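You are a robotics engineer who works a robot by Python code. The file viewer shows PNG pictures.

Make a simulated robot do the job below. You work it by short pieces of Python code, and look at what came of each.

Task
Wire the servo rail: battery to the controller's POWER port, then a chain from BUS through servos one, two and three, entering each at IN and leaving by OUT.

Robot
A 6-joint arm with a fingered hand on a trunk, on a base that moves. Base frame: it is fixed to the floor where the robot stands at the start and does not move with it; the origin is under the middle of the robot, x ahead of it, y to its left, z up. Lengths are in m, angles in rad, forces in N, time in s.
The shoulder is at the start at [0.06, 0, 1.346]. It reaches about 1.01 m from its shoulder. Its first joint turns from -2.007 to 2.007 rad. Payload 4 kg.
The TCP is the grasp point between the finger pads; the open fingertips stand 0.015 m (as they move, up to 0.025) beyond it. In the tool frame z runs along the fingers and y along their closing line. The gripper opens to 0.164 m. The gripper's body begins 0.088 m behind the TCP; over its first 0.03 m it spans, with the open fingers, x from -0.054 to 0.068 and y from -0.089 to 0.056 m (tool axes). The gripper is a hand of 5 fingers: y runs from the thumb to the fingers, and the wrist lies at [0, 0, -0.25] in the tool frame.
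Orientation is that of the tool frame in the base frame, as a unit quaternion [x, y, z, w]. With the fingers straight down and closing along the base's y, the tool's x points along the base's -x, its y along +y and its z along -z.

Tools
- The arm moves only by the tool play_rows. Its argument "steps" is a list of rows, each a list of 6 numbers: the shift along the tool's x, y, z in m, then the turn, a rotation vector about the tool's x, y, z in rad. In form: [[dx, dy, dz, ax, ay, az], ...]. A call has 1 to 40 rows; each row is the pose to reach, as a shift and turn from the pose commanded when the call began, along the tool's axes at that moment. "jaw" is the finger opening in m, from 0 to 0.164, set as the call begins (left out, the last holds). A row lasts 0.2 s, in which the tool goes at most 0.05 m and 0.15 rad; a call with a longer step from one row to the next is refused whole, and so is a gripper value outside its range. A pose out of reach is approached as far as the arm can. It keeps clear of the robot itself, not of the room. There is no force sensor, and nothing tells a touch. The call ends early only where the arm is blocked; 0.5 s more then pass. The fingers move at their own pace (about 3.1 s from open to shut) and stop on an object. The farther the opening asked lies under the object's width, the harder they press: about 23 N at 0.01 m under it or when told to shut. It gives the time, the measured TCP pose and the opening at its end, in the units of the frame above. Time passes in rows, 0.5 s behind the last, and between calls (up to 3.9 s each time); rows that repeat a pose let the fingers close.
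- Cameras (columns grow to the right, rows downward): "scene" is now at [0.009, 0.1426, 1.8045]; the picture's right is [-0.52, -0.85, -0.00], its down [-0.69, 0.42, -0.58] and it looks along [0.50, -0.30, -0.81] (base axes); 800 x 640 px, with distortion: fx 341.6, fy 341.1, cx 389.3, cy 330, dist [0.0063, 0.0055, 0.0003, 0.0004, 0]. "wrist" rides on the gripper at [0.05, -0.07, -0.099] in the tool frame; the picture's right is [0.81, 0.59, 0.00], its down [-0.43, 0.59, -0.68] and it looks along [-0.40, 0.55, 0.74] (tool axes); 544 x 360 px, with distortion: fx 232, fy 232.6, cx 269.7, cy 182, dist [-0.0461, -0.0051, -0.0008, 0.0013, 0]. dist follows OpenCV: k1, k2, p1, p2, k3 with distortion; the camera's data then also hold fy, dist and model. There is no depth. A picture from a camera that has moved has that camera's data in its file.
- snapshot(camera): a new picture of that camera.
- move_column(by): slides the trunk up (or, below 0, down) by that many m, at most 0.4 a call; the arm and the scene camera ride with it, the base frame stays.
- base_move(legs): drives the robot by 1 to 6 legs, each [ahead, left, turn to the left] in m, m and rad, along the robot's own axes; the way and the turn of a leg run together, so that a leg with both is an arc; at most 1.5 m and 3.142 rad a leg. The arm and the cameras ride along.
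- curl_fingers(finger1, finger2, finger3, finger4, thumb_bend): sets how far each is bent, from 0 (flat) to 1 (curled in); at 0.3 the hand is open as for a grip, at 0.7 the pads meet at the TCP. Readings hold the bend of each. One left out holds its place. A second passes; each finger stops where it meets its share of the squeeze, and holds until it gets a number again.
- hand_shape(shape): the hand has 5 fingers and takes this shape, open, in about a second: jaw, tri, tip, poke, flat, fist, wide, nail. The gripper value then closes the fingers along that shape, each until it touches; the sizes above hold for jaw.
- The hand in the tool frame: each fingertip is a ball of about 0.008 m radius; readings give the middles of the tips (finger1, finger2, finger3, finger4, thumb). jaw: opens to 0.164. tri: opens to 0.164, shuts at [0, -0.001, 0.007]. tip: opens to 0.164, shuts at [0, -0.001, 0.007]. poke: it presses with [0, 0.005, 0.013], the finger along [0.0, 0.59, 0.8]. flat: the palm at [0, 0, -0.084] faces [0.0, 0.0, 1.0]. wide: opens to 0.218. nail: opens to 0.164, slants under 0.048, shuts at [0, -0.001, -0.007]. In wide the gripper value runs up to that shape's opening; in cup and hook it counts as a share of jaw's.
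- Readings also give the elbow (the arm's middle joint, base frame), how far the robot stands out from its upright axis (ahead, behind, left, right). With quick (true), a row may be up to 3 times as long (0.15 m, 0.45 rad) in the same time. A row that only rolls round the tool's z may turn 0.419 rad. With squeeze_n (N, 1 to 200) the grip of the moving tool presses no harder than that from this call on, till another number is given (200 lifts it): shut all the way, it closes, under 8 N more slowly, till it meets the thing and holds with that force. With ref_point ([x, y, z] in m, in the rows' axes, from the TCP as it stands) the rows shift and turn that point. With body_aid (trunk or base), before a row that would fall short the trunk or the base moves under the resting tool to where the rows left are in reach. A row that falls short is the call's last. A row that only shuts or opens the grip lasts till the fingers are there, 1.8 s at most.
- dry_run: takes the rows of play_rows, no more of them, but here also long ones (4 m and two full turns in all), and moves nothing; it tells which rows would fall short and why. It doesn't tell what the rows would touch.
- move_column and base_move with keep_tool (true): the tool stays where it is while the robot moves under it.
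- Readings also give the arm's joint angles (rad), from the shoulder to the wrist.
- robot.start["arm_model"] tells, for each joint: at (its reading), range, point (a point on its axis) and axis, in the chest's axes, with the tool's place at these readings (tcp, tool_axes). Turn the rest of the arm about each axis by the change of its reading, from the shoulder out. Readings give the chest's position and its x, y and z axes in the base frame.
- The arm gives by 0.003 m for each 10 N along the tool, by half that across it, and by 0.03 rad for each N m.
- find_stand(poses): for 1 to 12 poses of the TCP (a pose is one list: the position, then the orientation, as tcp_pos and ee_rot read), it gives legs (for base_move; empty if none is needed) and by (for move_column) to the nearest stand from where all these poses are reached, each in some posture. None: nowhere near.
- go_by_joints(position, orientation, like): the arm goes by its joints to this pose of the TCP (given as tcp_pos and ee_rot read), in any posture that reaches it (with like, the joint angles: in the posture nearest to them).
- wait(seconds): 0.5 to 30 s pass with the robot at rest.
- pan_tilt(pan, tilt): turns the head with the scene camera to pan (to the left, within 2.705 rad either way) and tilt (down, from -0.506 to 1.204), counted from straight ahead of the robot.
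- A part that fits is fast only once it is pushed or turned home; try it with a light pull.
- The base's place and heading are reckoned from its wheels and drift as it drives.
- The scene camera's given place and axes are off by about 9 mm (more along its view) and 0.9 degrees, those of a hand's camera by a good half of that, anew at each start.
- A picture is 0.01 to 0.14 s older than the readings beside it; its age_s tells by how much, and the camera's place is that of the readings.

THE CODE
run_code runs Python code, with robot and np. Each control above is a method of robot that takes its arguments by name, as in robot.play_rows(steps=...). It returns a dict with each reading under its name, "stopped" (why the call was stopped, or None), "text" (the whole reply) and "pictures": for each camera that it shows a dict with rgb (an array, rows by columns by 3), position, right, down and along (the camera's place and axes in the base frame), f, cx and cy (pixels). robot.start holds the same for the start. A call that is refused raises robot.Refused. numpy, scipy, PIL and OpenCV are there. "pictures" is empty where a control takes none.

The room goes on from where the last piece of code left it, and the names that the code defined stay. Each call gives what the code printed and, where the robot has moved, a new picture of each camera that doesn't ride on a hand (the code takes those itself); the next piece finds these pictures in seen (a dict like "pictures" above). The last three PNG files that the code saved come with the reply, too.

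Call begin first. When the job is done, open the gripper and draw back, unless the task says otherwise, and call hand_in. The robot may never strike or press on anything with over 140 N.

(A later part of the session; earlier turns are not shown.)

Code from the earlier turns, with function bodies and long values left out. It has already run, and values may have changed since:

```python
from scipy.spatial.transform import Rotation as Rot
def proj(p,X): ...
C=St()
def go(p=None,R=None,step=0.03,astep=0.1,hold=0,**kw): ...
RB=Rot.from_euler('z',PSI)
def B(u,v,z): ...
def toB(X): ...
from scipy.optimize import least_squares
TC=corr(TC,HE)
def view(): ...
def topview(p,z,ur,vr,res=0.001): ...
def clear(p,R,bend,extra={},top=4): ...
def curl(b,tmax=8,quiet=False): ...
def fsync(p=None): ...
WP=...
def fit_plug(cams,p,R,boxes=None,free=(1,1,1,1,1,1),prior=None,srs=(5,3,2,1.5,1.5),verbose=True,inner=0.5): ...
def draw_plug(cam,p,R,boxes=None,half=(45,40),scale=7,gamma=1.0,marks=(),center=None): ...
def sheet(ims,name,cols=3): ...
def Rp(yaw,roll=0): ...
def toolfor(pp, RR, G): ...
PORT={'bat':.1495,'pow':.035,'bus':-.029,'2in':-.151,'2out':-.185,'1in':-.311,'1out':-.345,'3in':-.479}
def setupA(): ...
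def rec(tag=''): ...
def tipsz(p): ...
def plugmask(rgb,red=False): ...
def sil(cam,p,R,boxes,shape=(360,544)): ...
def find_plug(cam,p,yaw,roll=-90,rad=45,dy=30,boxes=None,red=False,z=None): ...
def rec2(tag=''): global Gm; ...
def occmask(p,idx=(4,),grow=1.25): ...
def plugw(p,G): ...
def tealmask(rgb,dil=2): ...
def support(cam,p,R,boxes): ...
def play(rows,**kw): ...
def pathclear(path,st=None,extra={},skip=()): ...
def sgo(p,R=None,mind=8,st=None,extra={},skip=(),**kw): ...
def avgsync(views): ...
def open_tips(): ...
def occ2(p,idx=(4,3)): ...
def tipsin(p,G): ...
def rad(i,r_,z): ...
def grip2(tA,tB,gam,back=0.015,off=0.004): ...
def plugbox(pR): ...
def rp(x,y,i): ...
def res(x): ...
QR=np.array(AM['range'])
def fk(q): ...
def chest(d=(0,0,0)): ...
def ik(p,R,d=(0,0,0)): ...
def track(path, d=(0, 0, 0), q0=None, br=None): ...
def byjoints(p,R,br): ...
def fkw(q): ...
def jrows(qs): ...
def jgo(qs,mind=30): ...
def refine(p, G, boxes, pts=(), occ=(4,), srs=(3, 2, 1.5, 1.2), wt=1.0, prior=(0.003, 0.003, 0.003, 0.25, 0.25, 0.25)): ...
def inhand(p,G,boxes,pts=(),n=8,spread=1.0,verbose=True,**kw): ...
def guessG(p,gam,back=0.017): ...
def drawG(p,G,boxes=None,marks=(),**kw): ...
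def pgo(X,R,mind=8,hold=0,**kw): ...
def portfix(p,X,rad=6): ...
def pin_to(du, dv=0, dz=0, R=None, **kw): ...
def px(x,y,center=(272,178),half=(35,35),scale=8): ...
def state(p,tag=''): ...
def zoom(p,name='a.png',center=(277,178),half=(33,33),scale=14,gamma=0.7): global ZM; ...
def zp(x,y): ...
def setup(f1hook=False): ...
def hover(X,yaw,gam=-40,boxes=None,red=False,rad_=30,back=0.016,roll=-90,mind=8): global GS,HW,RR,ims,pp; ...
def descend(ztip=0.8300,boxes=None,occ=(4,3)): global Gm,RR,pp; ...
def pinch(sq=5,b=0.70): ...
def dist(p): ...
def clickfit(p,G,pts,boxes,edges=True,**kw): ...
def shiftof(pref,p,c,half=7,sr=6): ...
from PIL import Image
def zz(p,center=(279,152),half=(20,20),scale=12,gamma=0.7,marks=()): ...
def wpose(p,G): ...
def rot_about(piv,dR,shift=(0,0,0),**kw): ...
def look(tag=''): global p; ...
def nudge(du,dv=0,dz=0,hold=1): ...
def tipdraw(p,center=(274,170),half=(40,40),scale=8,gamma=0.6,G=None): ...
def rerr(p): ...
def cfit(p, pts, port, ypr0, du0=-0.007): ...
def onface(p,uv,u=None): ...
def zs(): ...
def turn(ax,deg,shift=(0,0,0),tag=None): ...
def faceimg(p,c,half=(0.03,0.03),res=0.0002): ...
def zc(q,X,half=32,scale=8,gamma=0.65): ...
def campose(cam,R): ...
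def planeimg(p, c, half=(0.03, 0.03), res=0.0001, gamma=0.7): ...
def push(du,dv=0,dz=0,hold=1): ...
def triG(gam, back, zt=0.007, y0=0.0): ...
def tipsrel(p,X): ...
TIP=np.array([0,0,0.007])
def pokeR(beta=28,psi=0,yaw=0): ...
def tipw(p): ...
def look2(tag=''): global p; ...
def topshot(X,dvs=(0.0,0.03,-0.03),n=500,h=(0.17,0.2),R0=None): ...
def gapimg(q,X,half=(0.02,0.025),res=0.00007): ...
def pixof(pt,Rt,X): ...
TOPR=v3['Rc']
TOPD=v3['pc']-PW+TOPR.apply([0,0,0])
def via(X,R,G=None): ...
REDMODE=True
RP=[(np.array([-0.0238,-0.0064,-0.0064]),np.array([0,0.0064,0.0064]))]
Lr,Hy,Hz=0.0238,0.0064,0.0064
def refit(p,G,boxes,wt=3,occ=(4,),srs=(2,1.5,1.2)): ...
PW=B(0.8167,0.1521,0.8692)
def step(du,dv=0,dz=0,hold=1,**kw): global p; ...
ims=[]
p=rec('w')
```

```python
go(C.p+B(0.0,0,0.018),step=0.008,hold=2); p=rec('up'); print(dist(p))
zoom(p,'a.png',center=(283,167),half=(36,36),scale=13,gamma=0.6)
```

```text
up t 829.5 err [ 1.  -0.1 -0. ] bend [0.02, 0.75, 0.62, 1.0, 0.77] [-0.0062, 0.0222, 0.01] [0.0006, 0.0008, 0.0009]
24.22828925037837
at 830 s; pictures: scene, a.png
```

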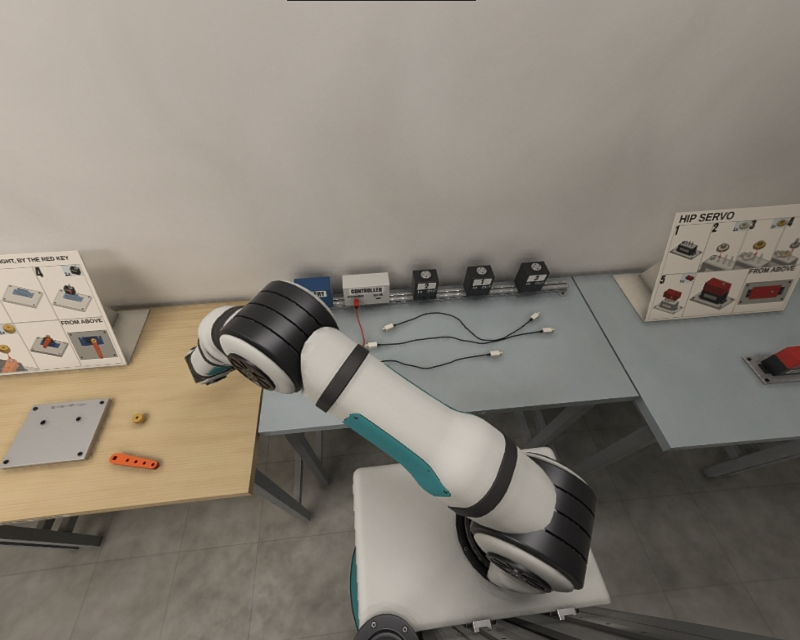

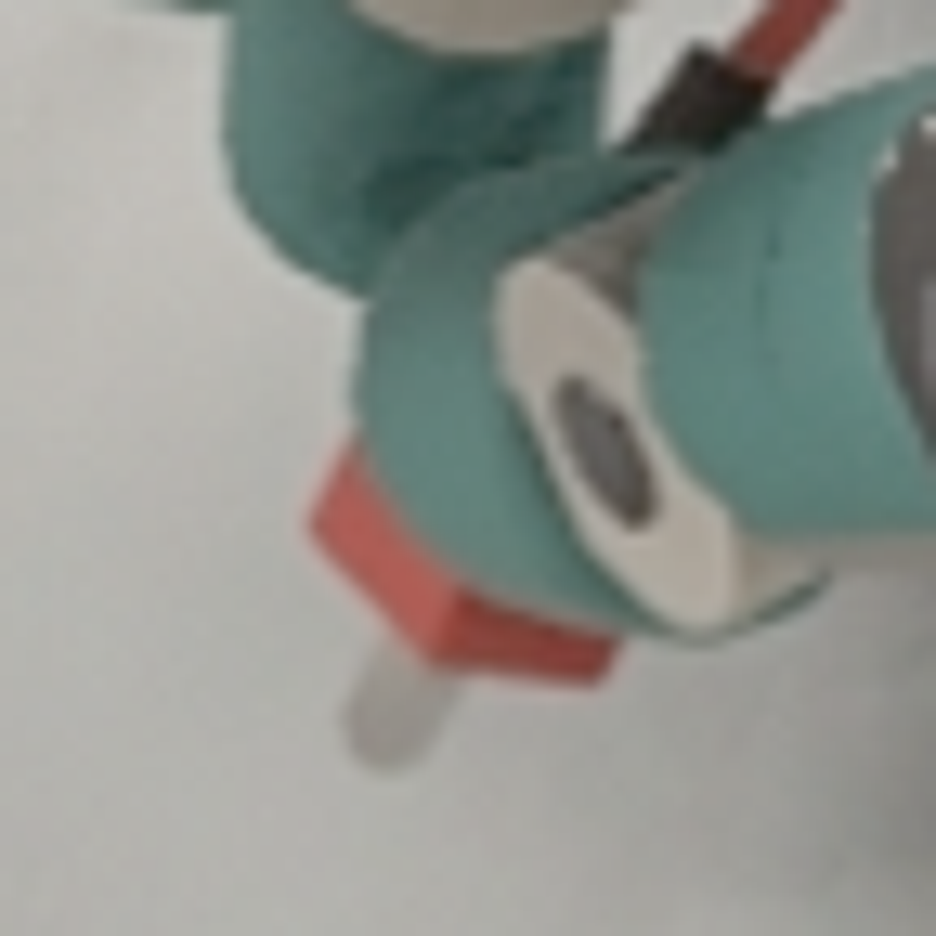

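```python
g0=guessG(p,-38,0.019)
Gm=clickfit(p,g0,[((0,-Hy,-Hz),(303,525)),((0,-Hy,Hz),(425,668)),((0,Hy,Hz),(605,690)),((0.0066,0,0),(392,724)),((-Lr-0.008,0,0),(735,66))],RP,wt=3)
Image.fromarray(drawG(p,Gm,RP,scale=10,half=(36,36),gamma=0.7,center=(283,167))).save('a.png')
ST=[0.0,'H',0.63,1.0,0.73]
for roll in (-90,-75,-60,-45):
    pi=toolfor(PW+B(-0.003,0,0),Rp(0,roll),Gm); print(roll,clear(*pi,ST),toB(pi[1].apply([0,0,1])).round(2),track([(C.p,C.R),pi],br=1))
```

```text
res [[0.2, -0.3], [0.0, 1.2], [-0.0, -0.1], [-0.3, 0.5], [0.1, -0.3]]
  tip [ 9.   4.8 31.4] ypr [  -6.8    2.1 -104.2] [[-19.5, -6.4, -11.6], [-17.5, -13.6, 11.4]]
res [[0.2, -0.4], [0.0, 0.5], [0.1, -0.1], [-0.3, 0.7], [0.1, -1.0]]
  tip [ 8.5  5.7 32.6] ypr [  -9.2    3.  -105.5] [[-19.7, -6.4, -11.6], [-18.6, -14.2, 11.3]]
-90 [(11.2, 'thumb_bend.2', 'bat'), (14.5, 'finger1.2', 'wall'), (17.8, 'finger2.1', 'bat'), (20.4, 'finger3.2', 'bat')] [ 0.73 -0.21 -0.65] start [-0.96  1.05  0.    1.43  2.04 -1.09  0.25] end [-0.75  0.88  0.    1.67  1.63 -0.71  0.54] margins [1.   1.19 0.9  0.82 0.32 2.46] min|q6| 0.71
-75 [(11.2, 'thumb_bend.2', 'bat'), (14.5, 'finger1.2', 'wall'), (17.3, 'finger2.1', 'bat'), (20.4, 'finger3.2', 'bat')] [ 0.73 -0.03 -0.69] start [-0.96  1.05  0.    1.43  2.04 -1.09  0.25] end [-0.68  0.8   0.    1.8   1.34 -0.52  0.95] margins [1.   1.11 0.77 0.82 0.32 2.05] min|q6| 0.52
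-60 [(11.2, 'thumb_bend.2', 'bat'), (14.5, 'finger1.2', 'wall'), (17.3, 'finger2.1', 'bat'), (20.4, 'finger3.2', 'bat')] [ 0.73  0.15 -0.67] start [-0.96  1.05  0.    1.43  2.04 -1.09  0.25] end [-0.6   0.76  0.    1.9   0.79 -0.43  1.62] margins [1.   1.07 0.67 0.82 0.32 1.39] min|q6| 0.43
-45 [(11.2, 'thumb_bend.2', 'bat'), (14.5, 'finger1.2', 'wall'), (17.3, 'finger2.1', 'bat'), (20.4, 'finger3.2', 'bat')] [ 0.73  0.31 -0.61] start [-0.96  1.05  0.    1.43  2.04 -1.09  0.25] end [-0.52  0.76  0.    1.97  0.18 -0.51  2.31] margins [1.   1.06 0.59 0.82 0.32 0.69] min|q6| 0.43
at 830 s; pictures: a.png
```

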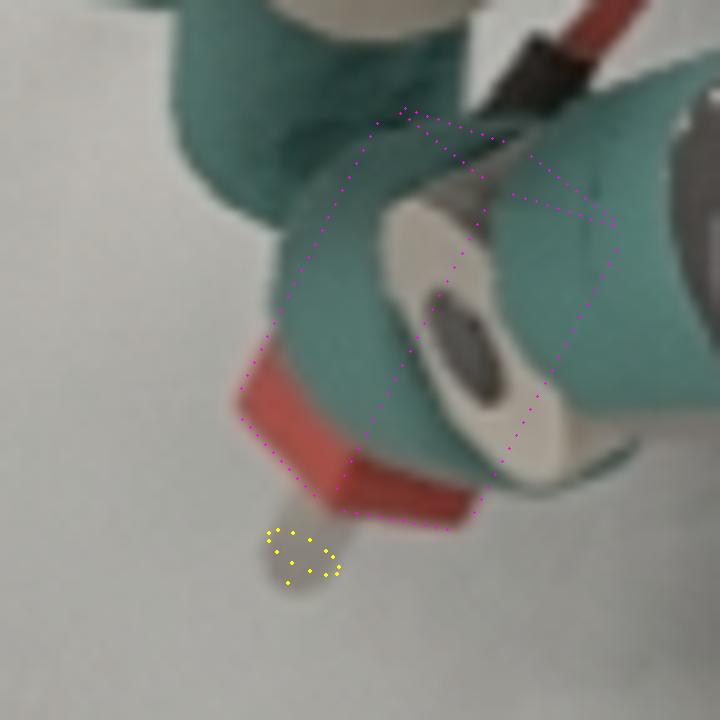

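```python
def sdf(x,box):
    q=np.maximum(box[0]-x,x-box[1]); return np.linalg.norm(np.maximum(q,0))+min(q.max(),0)
def cf(p,G,pts,boxes,raw=False,pr=(.01,.5)):
    pts=[(np.array(X,float),np.array(xy if raw else zp(*xy))) for X,xy in pts]; R0=Rot.from_matrix(G[1]); T=p['tips'][[2,4]]
    def pose(x): return G[0]+x[:3],Rot.from_rotvec(x[3:])*R0
    def f(x):
        o,R=pose(x); d=[sdf(R.inv().apply(t-o),boxes[0]) for t in T]
        return np.concatenate([(proj(TC,o+R.apply(X))-uv)/0.4 for X,uv in pts]+[[(d[0]-d[1])/0.0008,((d[0]+d[1])/2-0.0062)/0.0012],x/np.array([pr[0]]*3+[pr[1]]*3)])
    s=least_squares(f,np.zeros(6),x_scale=[.001]*3+[.03]*3,loss='soft_l1'); o,R=pose(s.x); G=(o,R.as_matrix())
    sd=np.sqrt(np.diag(np.linalg.inv(s.jac.T@s.jac)))
    print('res',(s.fun[:-8]*.4).round(1),'sdf',[round(sdf(R.inv().apply(t-o),boxes[0])*1e3,1) for t in T],'sd',(sd[:3]*1e3).round(1),np.degrees(sd[3:]).round(1))
    print('  tip',((o+R.apply([.009,0,0]))*1e3).round(1),'ypr',(RB.inv()*p['Rt']*R).as_euler('ZYX',degrees=True).round(1),tipsin(p,G)); return G
Gm=cf(p,Gm,[((0,-Hy,-Hz),(303,525)),((0,-Hy,Hz),(425,670)),((0,Hy,Hz),(605,690)),((0.0066,0,0),(392,724)),((-Lr-0.008,0,0),(735,66))],RP)
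RI=Rp(0,-68); pref=p; ims=[]; CEN=(285,145)
pt,Rt=toolfor(PW+B(-0.045,0.01,0),RI,Gm); sgo(pt,Rt,step=0.015,astep=0.07); fsync()
step(-0.03); step(-0.018); step(-0.013)
sheet(ims,'a.png',3)
```

```text
res [ 0.5 -0.4 -0.   0.4 -0.1 -0.1 -0.3  0.5  0.  -0.2] sdf [np.float64(6.9), np.float64(6.8)] sd [0.3 0.4 0.6] [2.  1.7 1.5]
  tip [ 9.2  4.4 30.5] ypr [  -9.1    3.3 -106.2] [[-18.9, -4.4, -13.3], [-17.9, -12.4, 9.5]]
[-30.   0.   0.] err [-0.6 -0.6 -0.7] tips [[-6.2, 22.2, 10.0], [-0.2, 2.4, 1.6]]
     plug shift px [0.4 0.2]
[-18.   0.   0.] err [-0.7  0.4 -0.6] tips [[-6.2, 22.2, 10.0], [-0.2, 2.4, 1.6]]
     plug shift px [0.4 0.2]
[-13.   0.   0.] err [ 0.2 -0.9 -1.7] tips [[-6.2, 22.2, 10.0], [-0.2, 2.4, 1.6]]
     plug shift px [0.4 0.2]
at 835 s; pictures: scene, a.png
```

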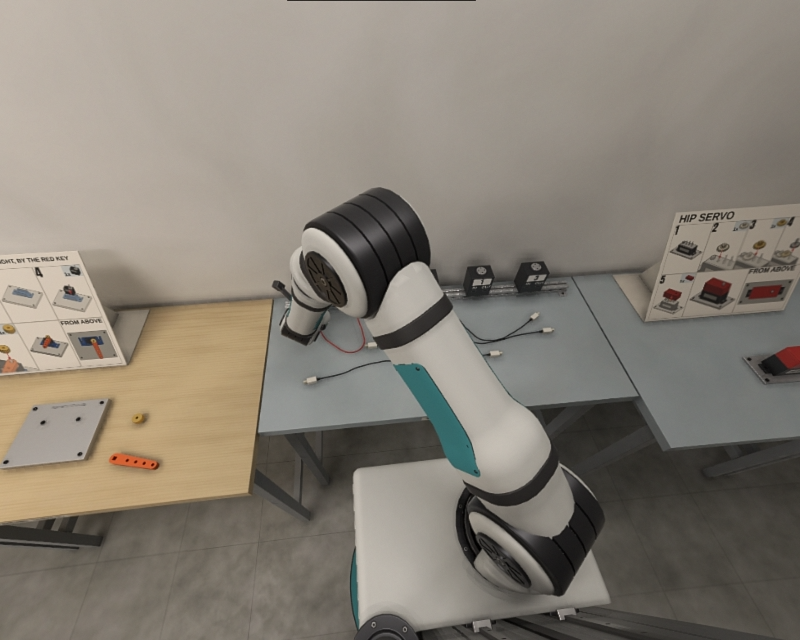

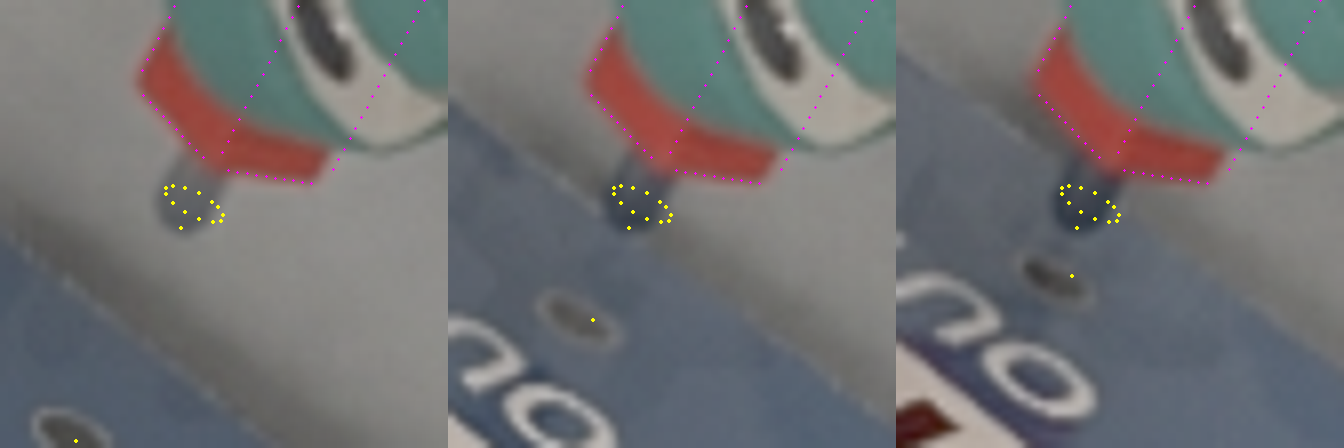

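```python
ims=[]
step(-0.0105,0,0.0006); step(-0.0085,0,0.0006); step(-0.0065,0,0.0006)
sheet(ims,'a.png',3)
```

```text
[-10.5   0.    0.6] err [-0.4 -0.3 -0.3] tips [[-6.2, 22.2, 10.0], [-0.2, 2.4, 1.6]]
     plug shift px [0.4 0.2]
[-8.5  0.   0.6] err [-1.9 -0.2 -0.3] tips [[-5.7, 22.7, 10.0], [-0.2, 2.4, 1.6]]
     plug shift px [0.6 0.8]
[-6.5  0.   0.6] err [-4.   0.5 -0.9] tips [[-5.7, 22.7, 11.1], [-0.1, 3.8, 0.2]]
     plug shift px [0.8 1.6]
at 837 s; pictures: scene, a.png
```

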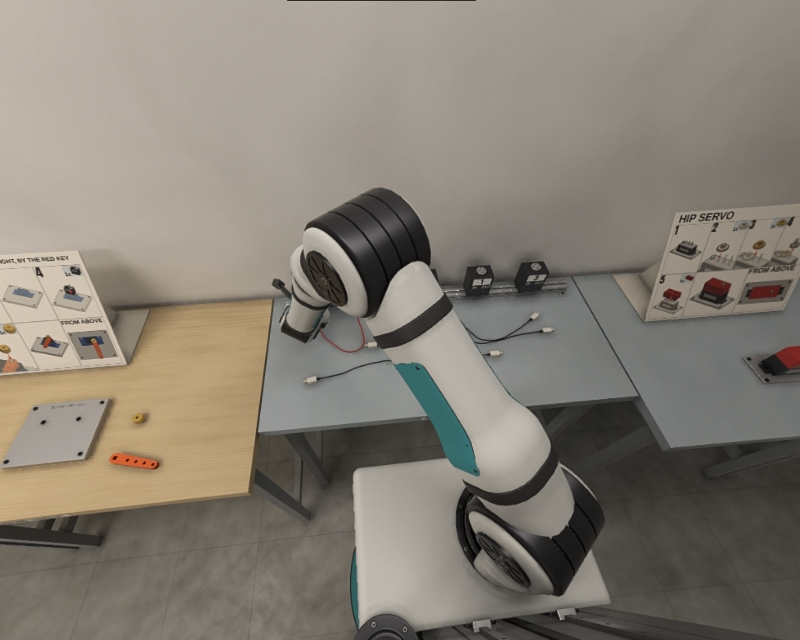

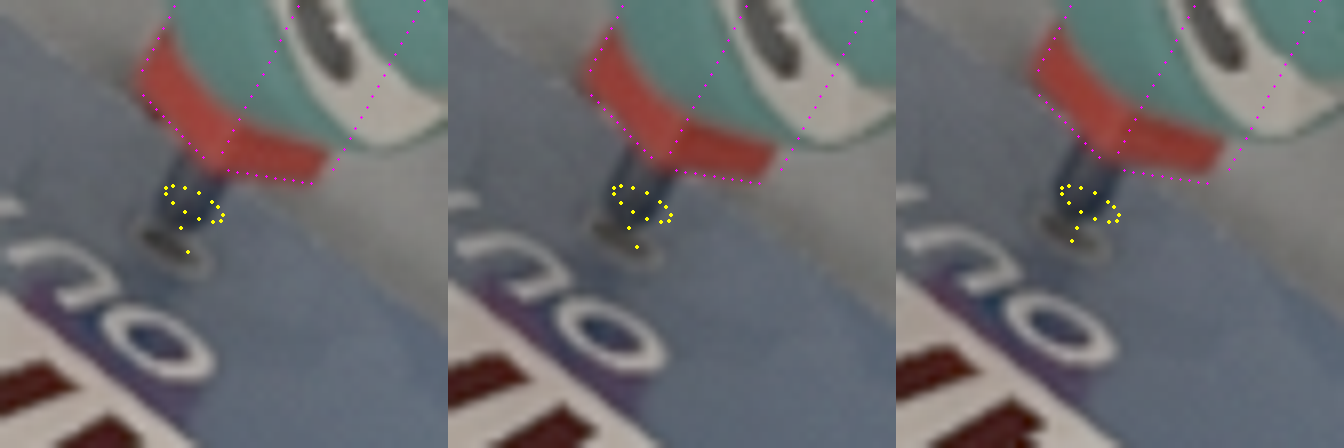

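```python
def zraw(x,y,center,half,scale): return np.array([center[0]+half[0]-x/scale-.5, center[1]+half[1]-y/scale-.5])
def faceoff(p,uv_from,uv_to): return toB(onface(p,uv_to)-onface(p,uv_from))
off=faceoff(p,zraw(170,221,CEN,(28,28),8),zraw(177,238,CEN,(28,28),8)); print(off*1e3)
ims=[]; dv,dz=0.0005+off[1]*0.9,0.0006-0.0006+off[2]*0.9
step(-0.012,0,0.0006); step(-0.012,dv,dz); step(-0.0098,dv,dz); 
sheet(ims,'a.png',3)
```

```text
[0.     2.174  2.0625]
[-12.    0.    0.6] err [ 0.3 -0.5 -0.7] tips [[-5.7, 22.7, 11.1], [-0.1, 3.8, 0.2]]
     plug shift px [0.6 1.2]
[-12.    2.5   1.9] err [-0.5 -0.3 -1. ] tips [[-5.7, 22.7, 11.1], [-0.1, 3.8, 0.2]]
     plug shift px [0.6 1.2]
[-9.8  2.5  1.9] err [-0.6 -0.6 -0.7] tips [[-5.7, 22.7, 11.1], [-0.1, 3.8, 0.2]]
     plug shift px [0.6 1.4]
at 839 s; pictures: scene, a.png
```

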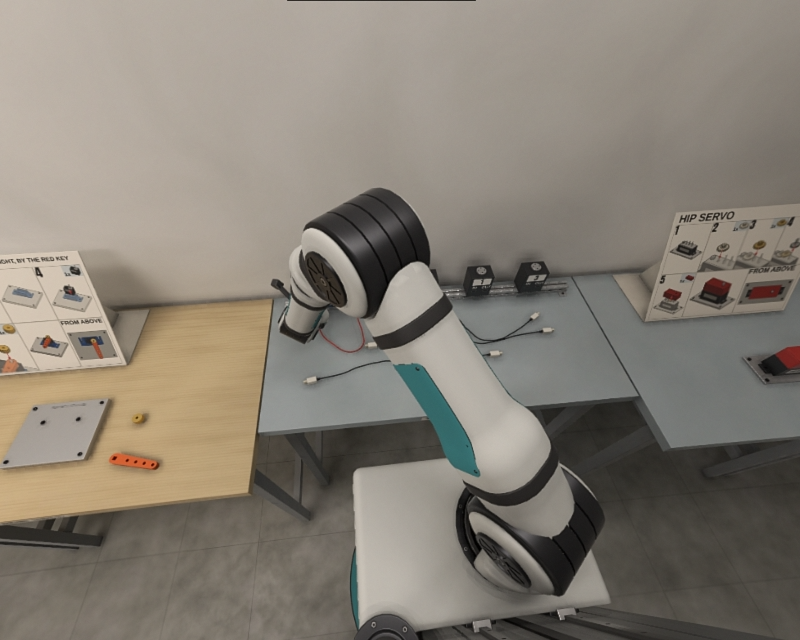

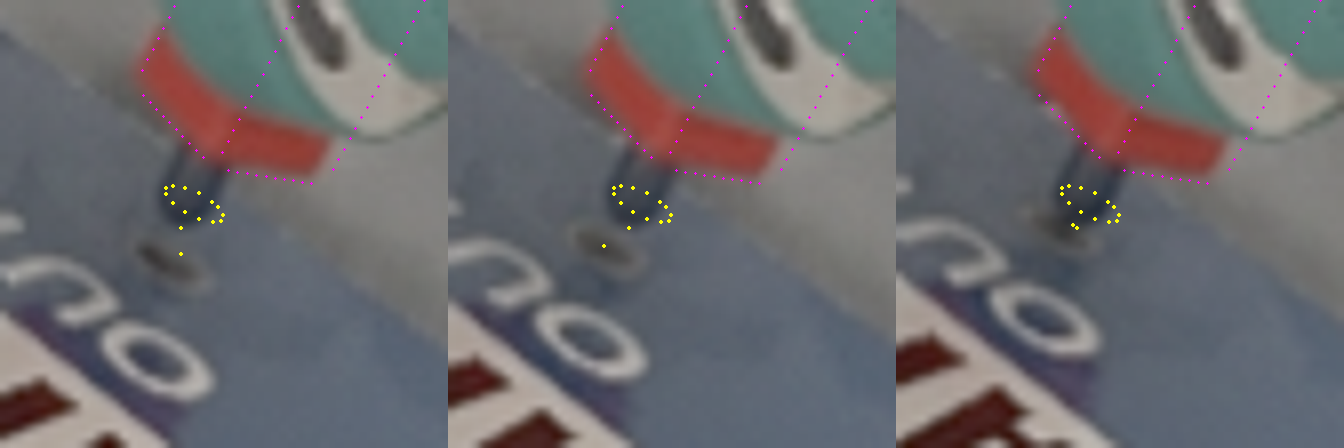

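```python
ims=[]; dz+=0.0003
step(-0.0082,dv,dz); step(-0.0066,dv,dz); step(-0.005,dv,dz)
sheet(ims,'a.png',3)
```

```text
[-8.2  2.5  2.2] err [-1.5  0.4  0.2] tips [[-5.7, 22.7, 11.1], [-0.1, 3.8, 0.2]]
     plug shift px [0.8 1.4]
[-6.6  2.5  2.2] err [-1.4  0.6 -0.5] tips [[-6.5, 24.9, 11.5], [-0.1, 3.8, 0.2]]
     plug shift px [1.  1.8]
[-5.   2.5  2.2] err [-1.6  0.3 -1. ] tips [[-6.5, 24.9, 11.5], [-0.1, 3.8, 0.2]]
     plug shift px [1. 2.]
at 840 s; pictures: scene, a.png
```

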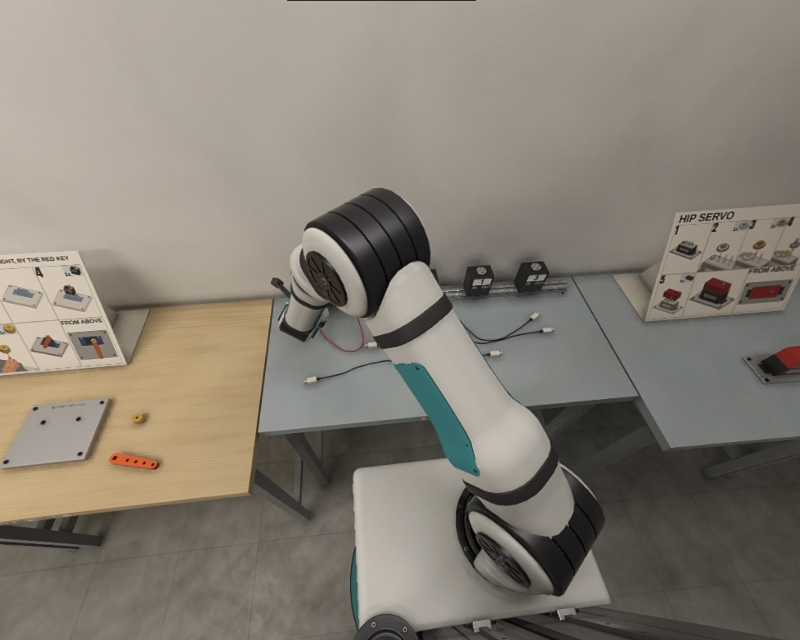

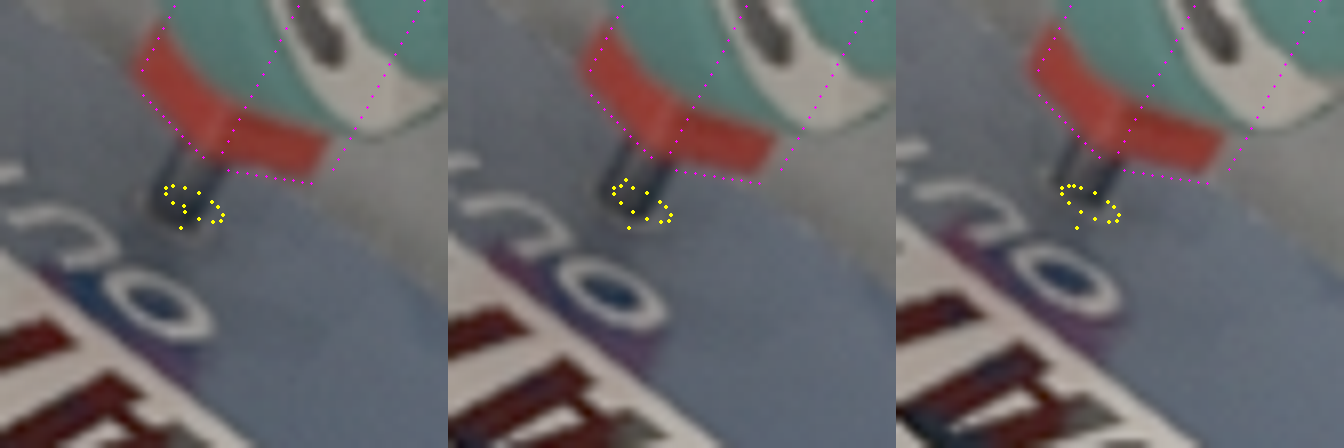

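```python
ims=[]
for du in (-0.0035,-0.002,-0.0005):
    step(du,dv+0.0002,dz)
    if np.abs(shiftof(pref,p,proj(TC,Gm[0]+Gm[1]@[0,-Hy,-0.003]))).max()>4.5: break
sheet(ims,'a.png',3)
```

```text
[-3.5  2.7  2.2] err [-2.4 -0.4 -0.6] tips [[-6.5, 24.9, 11.5], [0.7, 3.3, -0.9]]
     plug shift px [1.  2.2]
[-2.   2.7  2.2] err [-3.7  0.6 -0.7] tips [[-5.7, 24.4, 11.0], [0.1, 3.8, -1.2]]
     plug shift px [1.6 3.2]
[-0.5  2.7  2.2] err [-4.  -1.1 -2.2] tips [[-6.7, 24.7, 11.6], [-0.1, 4.5, -2.3]]
     plug shift px [1.4 3.6]
at 842 s; pictures: scene, a.png
```

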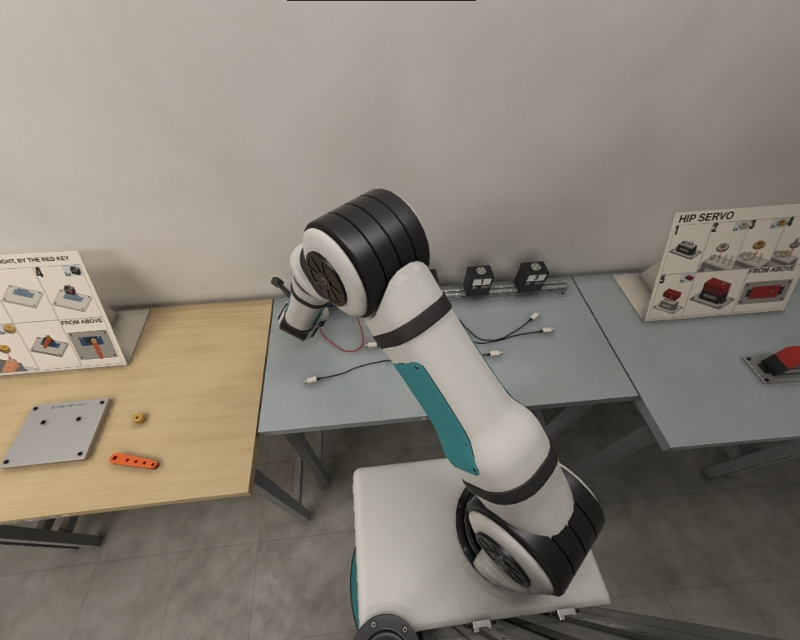

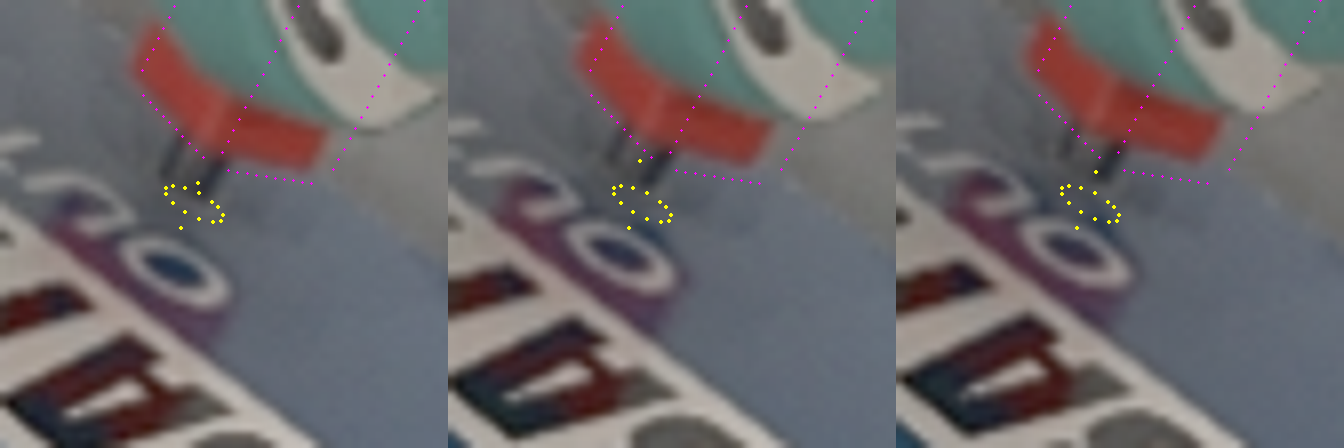

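```python
ims=[]
step(0.001,dv,dz-0.0003)
step(-0.0032,dv,dz-0.0008)
def release():
    global p
    play([(C.p,C.R)],squeeze_n=12); C.r=robot.curl_fingers(finger3=0.58,thumb_bend=0.58); C.r=robot.wait(seconds=0.6); p=view(); print(C.r['bend'])
    ims.append(drawG(p,Gm,RP if REDMODE else WP,marks=[PW],scale=8,half=(28,28),gamma=0.6,center=CEN))
release(); sheet(ims,'a.png',3)
```

```text
[1.  2.5 1.9] err [-4.3  0.6 -1.5] tips [[-6.9, 25.6, 11.2], [-0.1, 4.5, -2.3]]
     plug shift px [1.4 4.2]
[-3.2  2.5  1.4] err [-1.5  0.4 -0.9] tips [[-6.9, 25.6, 11.2], [-0.1, 4.5, -2.3]]
     plug shift px [1.4 3.8]
[0.02, 0.75, 0.57, 1.0, 0.57]
at 845 s; pictures: scene, a.png
```

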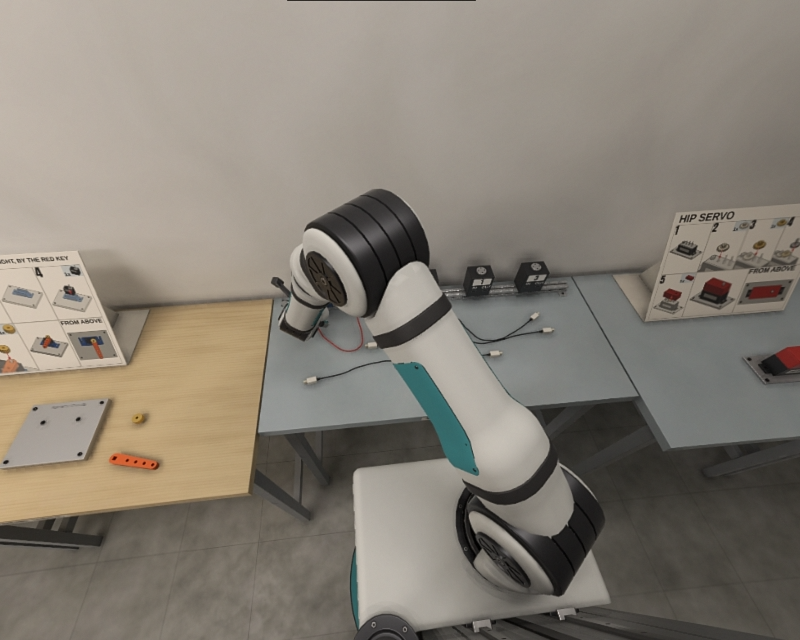

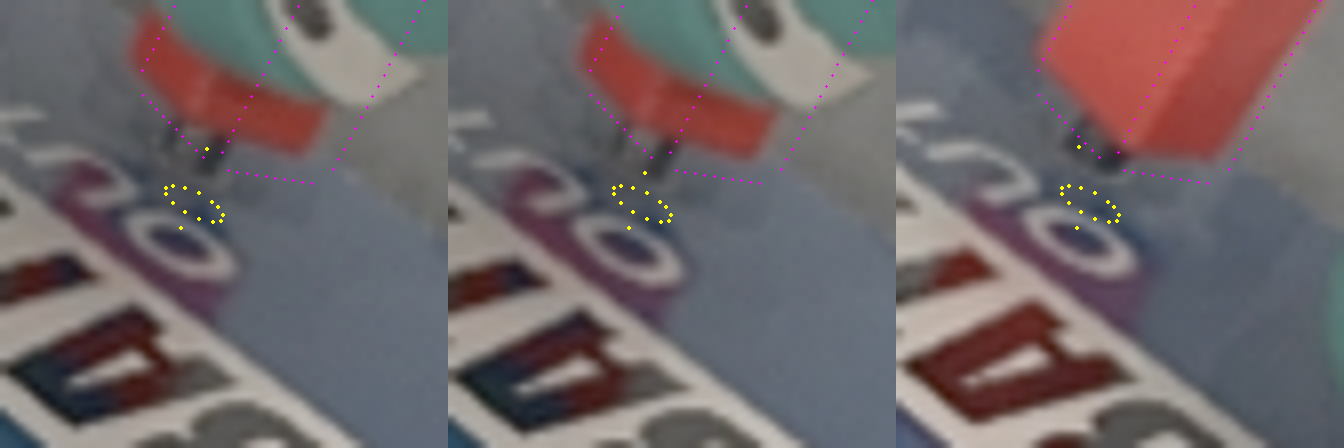

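```python
p['occ']=occ2(p,(4,3))
Xq,Rq=fit_plug([p],PW+B(-0.0045,0.002,0.001),Rp(0,-62),boxes=RP,free=(1,1,1,1,0,0),verbose=False,srs=(4,3,2,1.5),prior=[.002,.002,.002,.3,.3,.3])
print((toB(Xq-PW)*1e3).round(1),(RB.inv()*Rq).as_euler('ZYX',degrees=True).round(1)); i0=draw_plug(p,Xq,Rq,boxes=RP,scale=6,gamma=0.7)
def topoke():
    global ST
    curl([None,None,None,0.55,None],quiet=True); C.r=robot.hand_shape(shape='poke'); C.r=robot.wait(seconds=3.5); ST=['H','H','H','H','P']
    assert abs(C.r['fingertips'][0][2]+0.032)<0.004 and abs(C.r['fingertips'][4][2]-0.007)<0.004,C.r['fingertips']
ST=[0.0,'H',0.58,1.0,0.58]
sgo(C.p+B(-0.015,0,0.02),step=0.01,mind=5); sgo(C.p+B(-0.06,0,0.06)); topoke()
X0=PW+B(-0.0045,0.001,0.0)
Rt=pokeR(33,0); pt=X0+B(-0.032,0,0.010)-Rt.apply(TIP)
sgo(pt+B(-0.03,0,0.07),Rt,squeeze_n=200); sgo(pt+B(-0.012,0,0.012),Rt,hold=2); p=view(); state(p)
X,R=fit_plug([p],X0,Rq,boxes=RP,free=(1,1,1,1,0,0),verbose=False,srs=(4,3,2,1.5),prior=[.001,.002,.002,.15,.15,.15])
print((toB(X-PW)*1e3).round(1),(RB.inv()*R).as_euler('ZYX',degrees=True).round(1)); sheet([i0,draw_plug(p,X,R,boxes=RP,scale=6,gamma=0.7,marks=[PW])],'a.png',2)
```

```text
[-4.7  2.9 -1.5] [  0.2  -1.5 -78. ]
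 err [-0.   0.8 -1.9] tips [[-16.3, 22.1, -32.0], [0.3, 0.0, 6.8]]
[-12.2   5.7   1.3] [  0.1  -1.2 -74.5]
at 863 s; pictures: scene, a.png
```

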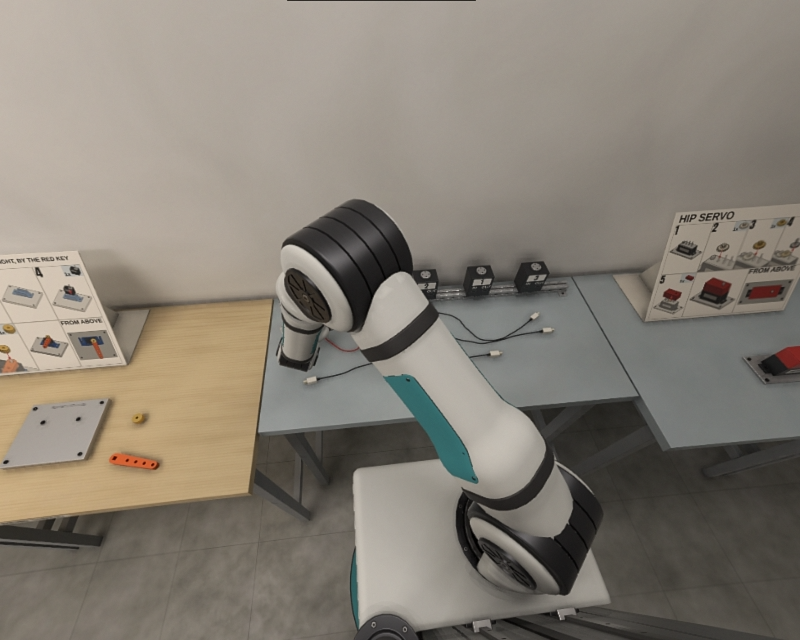

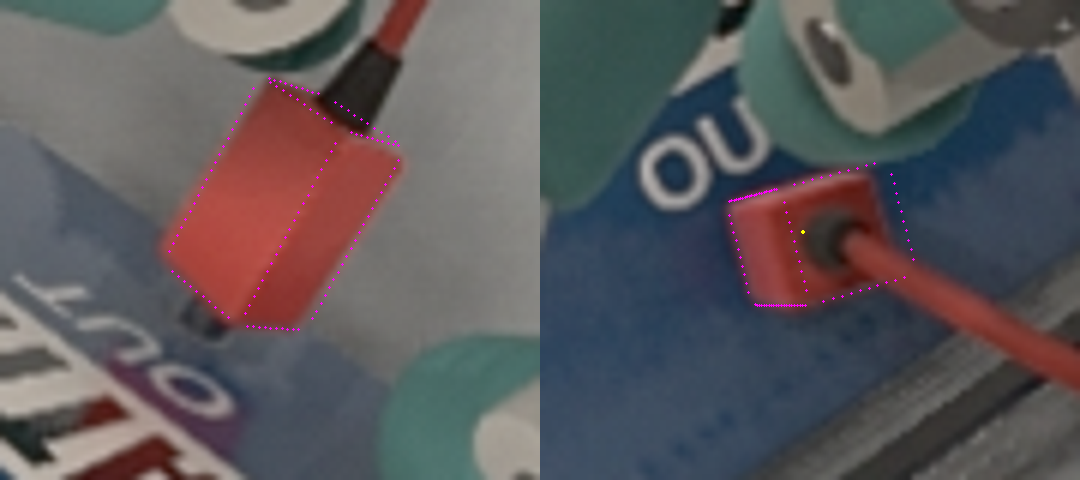

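```python
c=np.round(proj(p,X+R.apply([-0.008,0,0]))); uv=zraw(296,240,c,(45,40),6)
Rear=onface(p,uv,toB(PW)[0]-0.0285); print(toB(Rear-PW)*1e3)
def look2(tag=''):
    global p
    p=view(); e=((p['pt']+p['pm'])/2-C.p); print(tag,'err',toB(e*1e3).round(1),'tip',(toB(tipw(p)-PW)*1e3).round(1))
    ims.append(np.array(Image.fromarray(zz(p,center=(275,152),half=(36,36),scale=4)).rotate(180))); return p
def pokehome(Rear,dv=0,dz=0.0098,emax=0.0088,nmax=12):
    global ims
    ims=[]; e=(p['pt']+p['pm'])/2-C.p; e=e*0.7
    go(Rear+B(-0.0115,dv,dz)-C.R.apply(TIP)-e,step=0.008,hold=1); look2('at')
    push(4)
    for k in range(nmax):
        push(2.0 if k<3 else 1.6)
        e=toB((p['pt']+p['pm'])/2-C.p); t=toB(tipw(p)-Rear)
        if e[0]<-emax or abs(t[1]-dv)>0.005 or t[2]>0.0145: break
    sheet(ims[::2]+[ims[-1]],'a.png',4)
pokehome(Rear,dv=-0.001)
```

```text
[-28.5      5.2097  -0.0212]
at err [-0.8  1.1 -1.6] tip [-40.7   4.5   9.5]
(4, 0, 0) err [-1.5  0.3 -1.3] tip [-36.6   3.9  11.1]
(2.0, 0, 0) err [-2.9  0.  -2.4] tip [-36.6   3.2   9.2]
(2.0, 0, 0) err [-4.5  0.9 -1.7] tip [-35.6   5.    9. ]
(2.0, 0, 0) err [-6.3  0.8 -2.1] tip [-35.3   4.8   8.6]
(1.6, 0, 0) err [-7.   0.5 -0.7] tip [-36.7   4.7  10.2]
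(1.6, 0, 0) err [-3.8 -0.1 -1.2] tip [-30.6   3.2  11.9]
(1.6, 0, 0) err [-5.4 -0.8 -0.6] tip [-31.1   2.4  11.8]
(1.6, 0, 0) err [-7.  -0.6 -0.7] tip [-31.1   2.5  11.7]
(1.6, 0, 0) err [-8.3 -0.7 -0.4] tip [-30.3   3.2  11.7]
(1.6, 0, 0) err [-10.1  -0.7  -0.4] tip [-30.5   3.2  11.7]
at 871 s; pictures: scene, a.png
```

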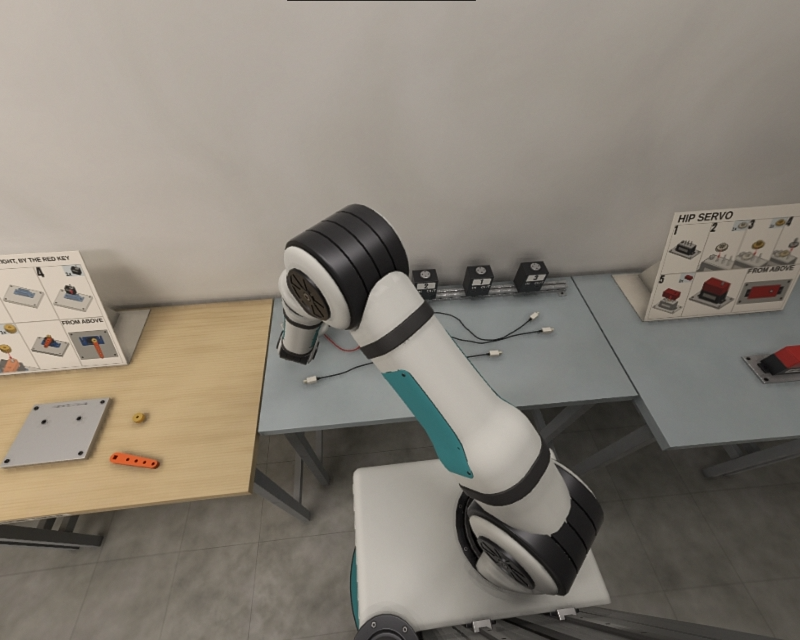

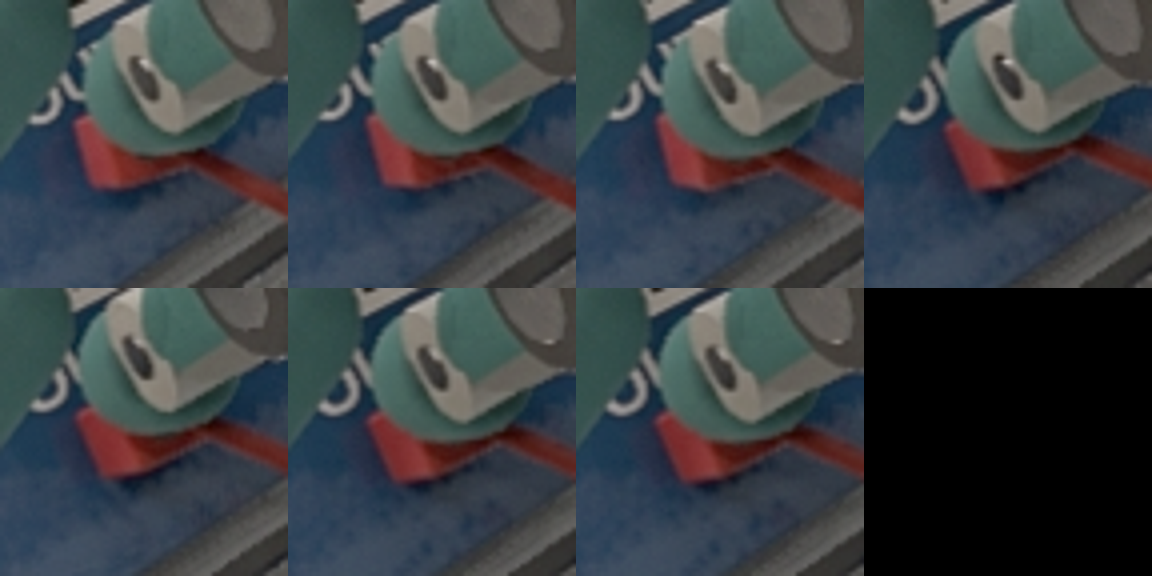

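```python
def pokeoff():
    go(C.p+B(-0.013,0,0.0),step=0.005); go(C.p+B(-0.012,0,0.012),step=0.01); sgo(C.p+B(-0.02,0,0.08))
pokeoff(); PBAT=PW+B(0,0.002,0)
print(track([(C.p,C.R),(PBAT+TOPD,TOPR)],br=1))
sgo(PBAT+TOPD,TOPR,hold=2); v5=view()
sheet([gapimg(v5,PBAT)],'a.png',1)
```

```text
start [-0.76  0.57  0.    2.05  1.16 -0.68 -0.58] end [-0.46  0.62  0.    1.74  2.17 -0.42 -0.49] margins [1.19 0.88 0.51 0.69 0.73 2.42] min|q6| 0.42
at 877 s; pictures: scene, a.png
```

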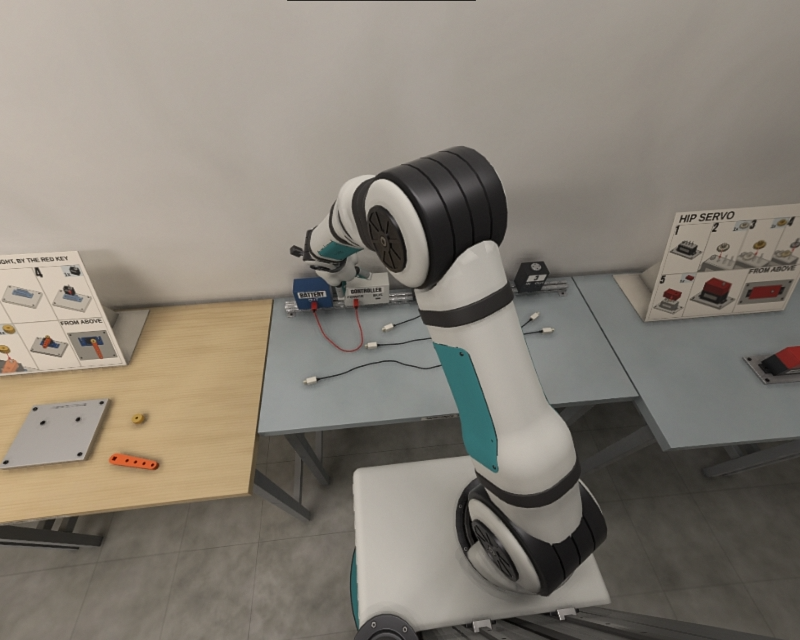

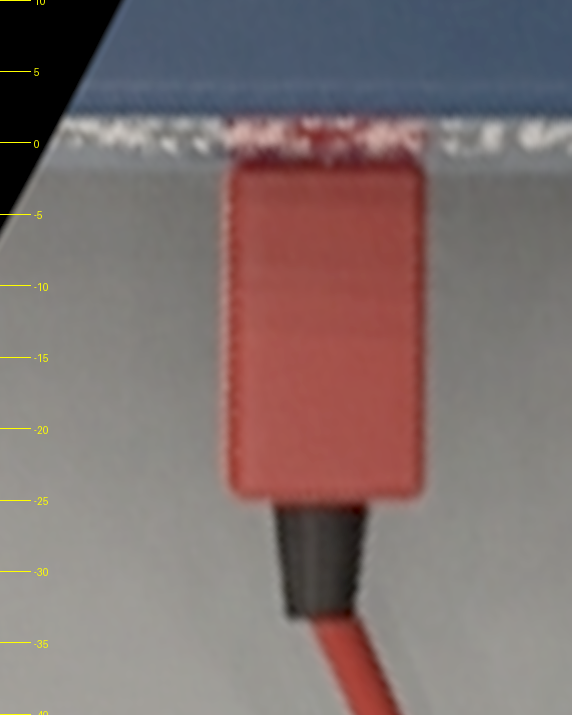

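```python
sgo(C.p+B(-0.08,-0.05,0.02))
def pinchset():
    global ST
    curl([None,None,0.5,0.55,0.55],quiet=True); curl([None,None,None,1.0,None],quiet=True); curl([None,None,0.6,None,0.68]); ST=['H','H',0.6,1.0,0.68]
pinchset(); REDMODE=False
print(PORT)
XaL=B(0.7365,-0.041,0.8266); PBUS=B(0.8163,-0.030,0.8690)
GS=grip2(rad(2,0.018,0.0075),np.array(C.r['fingertips'][4]),-38,back=0.017,off=0.003)
pk=toolfor(XaL,Rp(110,-90),GS); print('pick',clear(*pk,ST))
path=[(C.p,C.R),via(B(0.72,0.02,0.98),Rp(0,-70)),via(B(0.72,0.0,0.95),Rp(55,-80)),via(XaL+B(0.0,-0.04,0.07),Rp(110,-90)),pk]
print(track(path,br=1))
GA=(np.array([0.0066,0.0042,0.0235]),Gm[1])
for nm,G in (('nominal',GS),('last',Gm)):
    pi=toolfor(PBUS+B(-0.005,0,0),Rp(0,0),G); print(nm,clear(*pi,['H','H',0.63,1.0,0.72]),track([pk,toolfor(B(0.72,-0.03,0.90),Rp(60,-50),G),toolfor(B(0.77,-0.03,0.885),Rp(10,-10),G),pi],br=1))
```

```text
t 888.5 bend [0.75, 0.75, 0.6, 1.0, 0.7] tips [[0.0257, -0.0083, -0.0318], [0.0158, 0.0214, -0.032], [-0.0173, 0.0229, 0.0069], [0.0196, 0.0061, -0.0468], [-0.0003, -0.0094, 0.0052]]
{'bat': 0.1495, 'pow': 0.035, 'bus': -0.029, '2in': -0.151, '2out': -0.185, '1in': -0.311, '1out': -0.345, '3in': -0.479}
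pick [(-0.7, 'thumb_bend.2', 'bench'), (-0.2, 'palm', 's2'), (0.0, 'finger3.2', 'bench'), (5.1, 'wrist', 's2')]
start [-0.44  0.39  0.    2.07  1.97 -0.37 -0.3 ] end [ 0.16  1.06  0.    1.49 -2.25 -1.23  1.68] margins [1.49 0.58 0.1  0.54 0.09 1.13] min|q6| 0.31
nominal [(-4.5, 'finger3.0', 'bench'), (6.5, 'palm', 'bench'), (10.8, 'finger2.0', 'bench'), (13.3, 'thumb_bend.2', 'ctl')] start [ 0.16  1.06  0.    1.49 -2.25 -1.23  1.68] end [ 0.08  1.08  0.    2.01 -0.75 -1.44  2.78] margins [ 1.72  1.09  0.46  0.61 -0.03  0.23] min|q6| 1.11
last [(1.3, 'finger2.0', 'bench'), (5.2, 'finger1.0', 's2'), (11.6, 'thumb_bend.2', 'ctl'), (14.6, 'finger3.0', 'bench')] start [ 0.16  1.06  0.    1.49 -2.25 -1.23  1.68] end [ 0.11  0.99  0.    2.03 -0.86 -1.28  3.23] margins [ 1.75  1.    0.45  0.61  0.13 -0.23] min|q6| 0.97
at 889 s; pictures: scene
```

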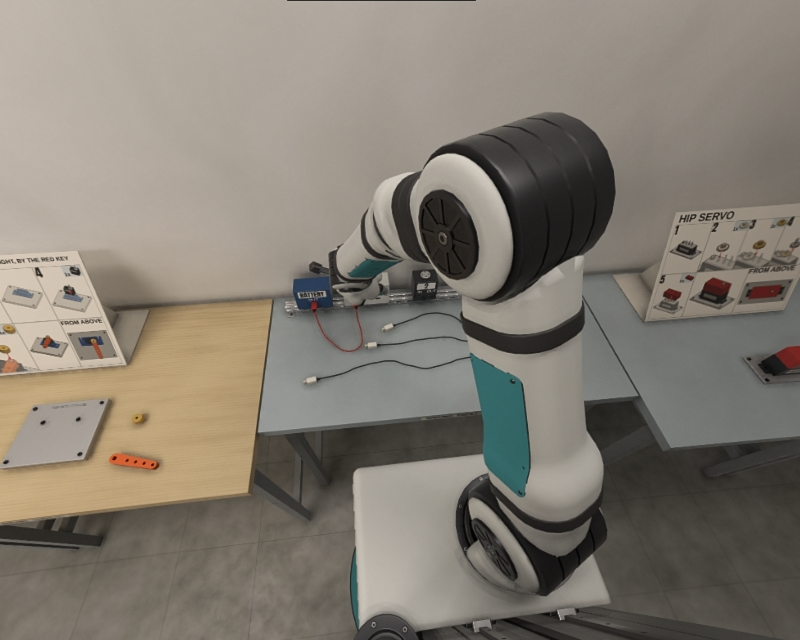

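```python
print(QR.round(2).tolist())
for yw in (110,104,100):
    pk=toolfor(XaL,Rp(yw,-90),GS); print(yw,clear(*pk,ST,top=5)[2:],ik(*pk)[0].round(2))
for nm,G in (('nominal',GS),('last',Gm)):
  for ypr in ((0,0,0),(0,6,-3),(0,10,-5)):
    pi=toolfor(PBUS+B(-0.005,0,0),RB*Rot.from_euler('ZYX',ypr,degrees=True),G); print(nm,ypr,clear(*pi,['H','H',0.63,1.0,0.72]),ik(*pi)[0].round(2))
```

```text
[[-1.95, 1.95], [-0.31, 2.71], [0.0, 0.0], [0.03, 2.57], [-2.86, 2.86], [-1.41, 1.41], [-3.0, 3.0]]
110 [(0.0, 'finger3.2', 'bench'), (5.1, 'wrist', 's2'), (6.9, 'finger4.0', 'bench')] [ 0.16  1.06  0.    1.49  0.89  1.23 -1.46]
104 [(6.9, 'finger4.0', 'bench'), (11.2, 'palm', 's2'), (13.6, 'finger3.0', 's2')] [ 0.17  1.02  0.    1.57  0.97  1.16 -1.48]
100 [(6.9, 'finger4.0', 'bench'), (18.5, 'finger3.0', 's2'), (19.1, 'palm', 's2')] [ 0.18  1.    0.    1.63  1.03  1.11 -1.49]
nominal (0, 0, 0) [(-4.5, 'finger3.0', 'bench'), (6.5, 'palm', 'bench'), (10.8, 'finger2.0', 'bench'), (13.3, 'thumb_bend.2', 'ctl')] [ 0.08  1.08  0.    2.01  2.4   1.44 -0.37]
nominal (0, 6, -3) [(3.4, 'finger3.0', 'bench'), (11.6, 'finger1.1', 'ctl'), (12.3, 'thumb_bend.2', 'ctl'), (16.8, 'finger3.2', 'ctl')] [ 0.08  0.99  0.    2.05  2.38  1.3  -0.31]
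nominal (0, 10, -5) [(8.4, 'finger1.1', 'ctl'), (9.0, 'finger3.0', 'bench'), (11.4, 'thumb_bend.2', 'ctl'), (17.8, 'finger3.2', 'ctl')] [ 0.07  0.94  0.    2.07  2.36  1.2  -0.26]
last (0, 0, 0) [(1.3, 'finger2.0', 'bench'), (5.2, 'finger1.0', 's2'), (11.6, 'thumb_bend.2', 'ctl'), (14.6, 'finger3.0', 'bench')] [0.11 0.99 0.   2.03 2.28 1.28 0.09]
last (0, 6, -3) [(5.8, 'finger1.0', 's2'), (9.2, 'finger2.0', 'bench'), (10.0, 'thumb_bend.2', 'ctl'), (15.1, 'finger1.2', 'ctl')] [0.1  0.91 0.   2.05 2.25 1.14 0.18]
last (0, 10, -5) [(6.8, 'finger1.0', 's2'), (8.8, 'thumb_bend.2', 'ctl'), (13.1, 'finger1.2', 'ctl'), (14.6, 'finger2.0', 'bench')] [0.09 0.86 0.   2.05 2.21 1.04 0.25]
at 889 s; pictures: none, as the robot has not moved
```

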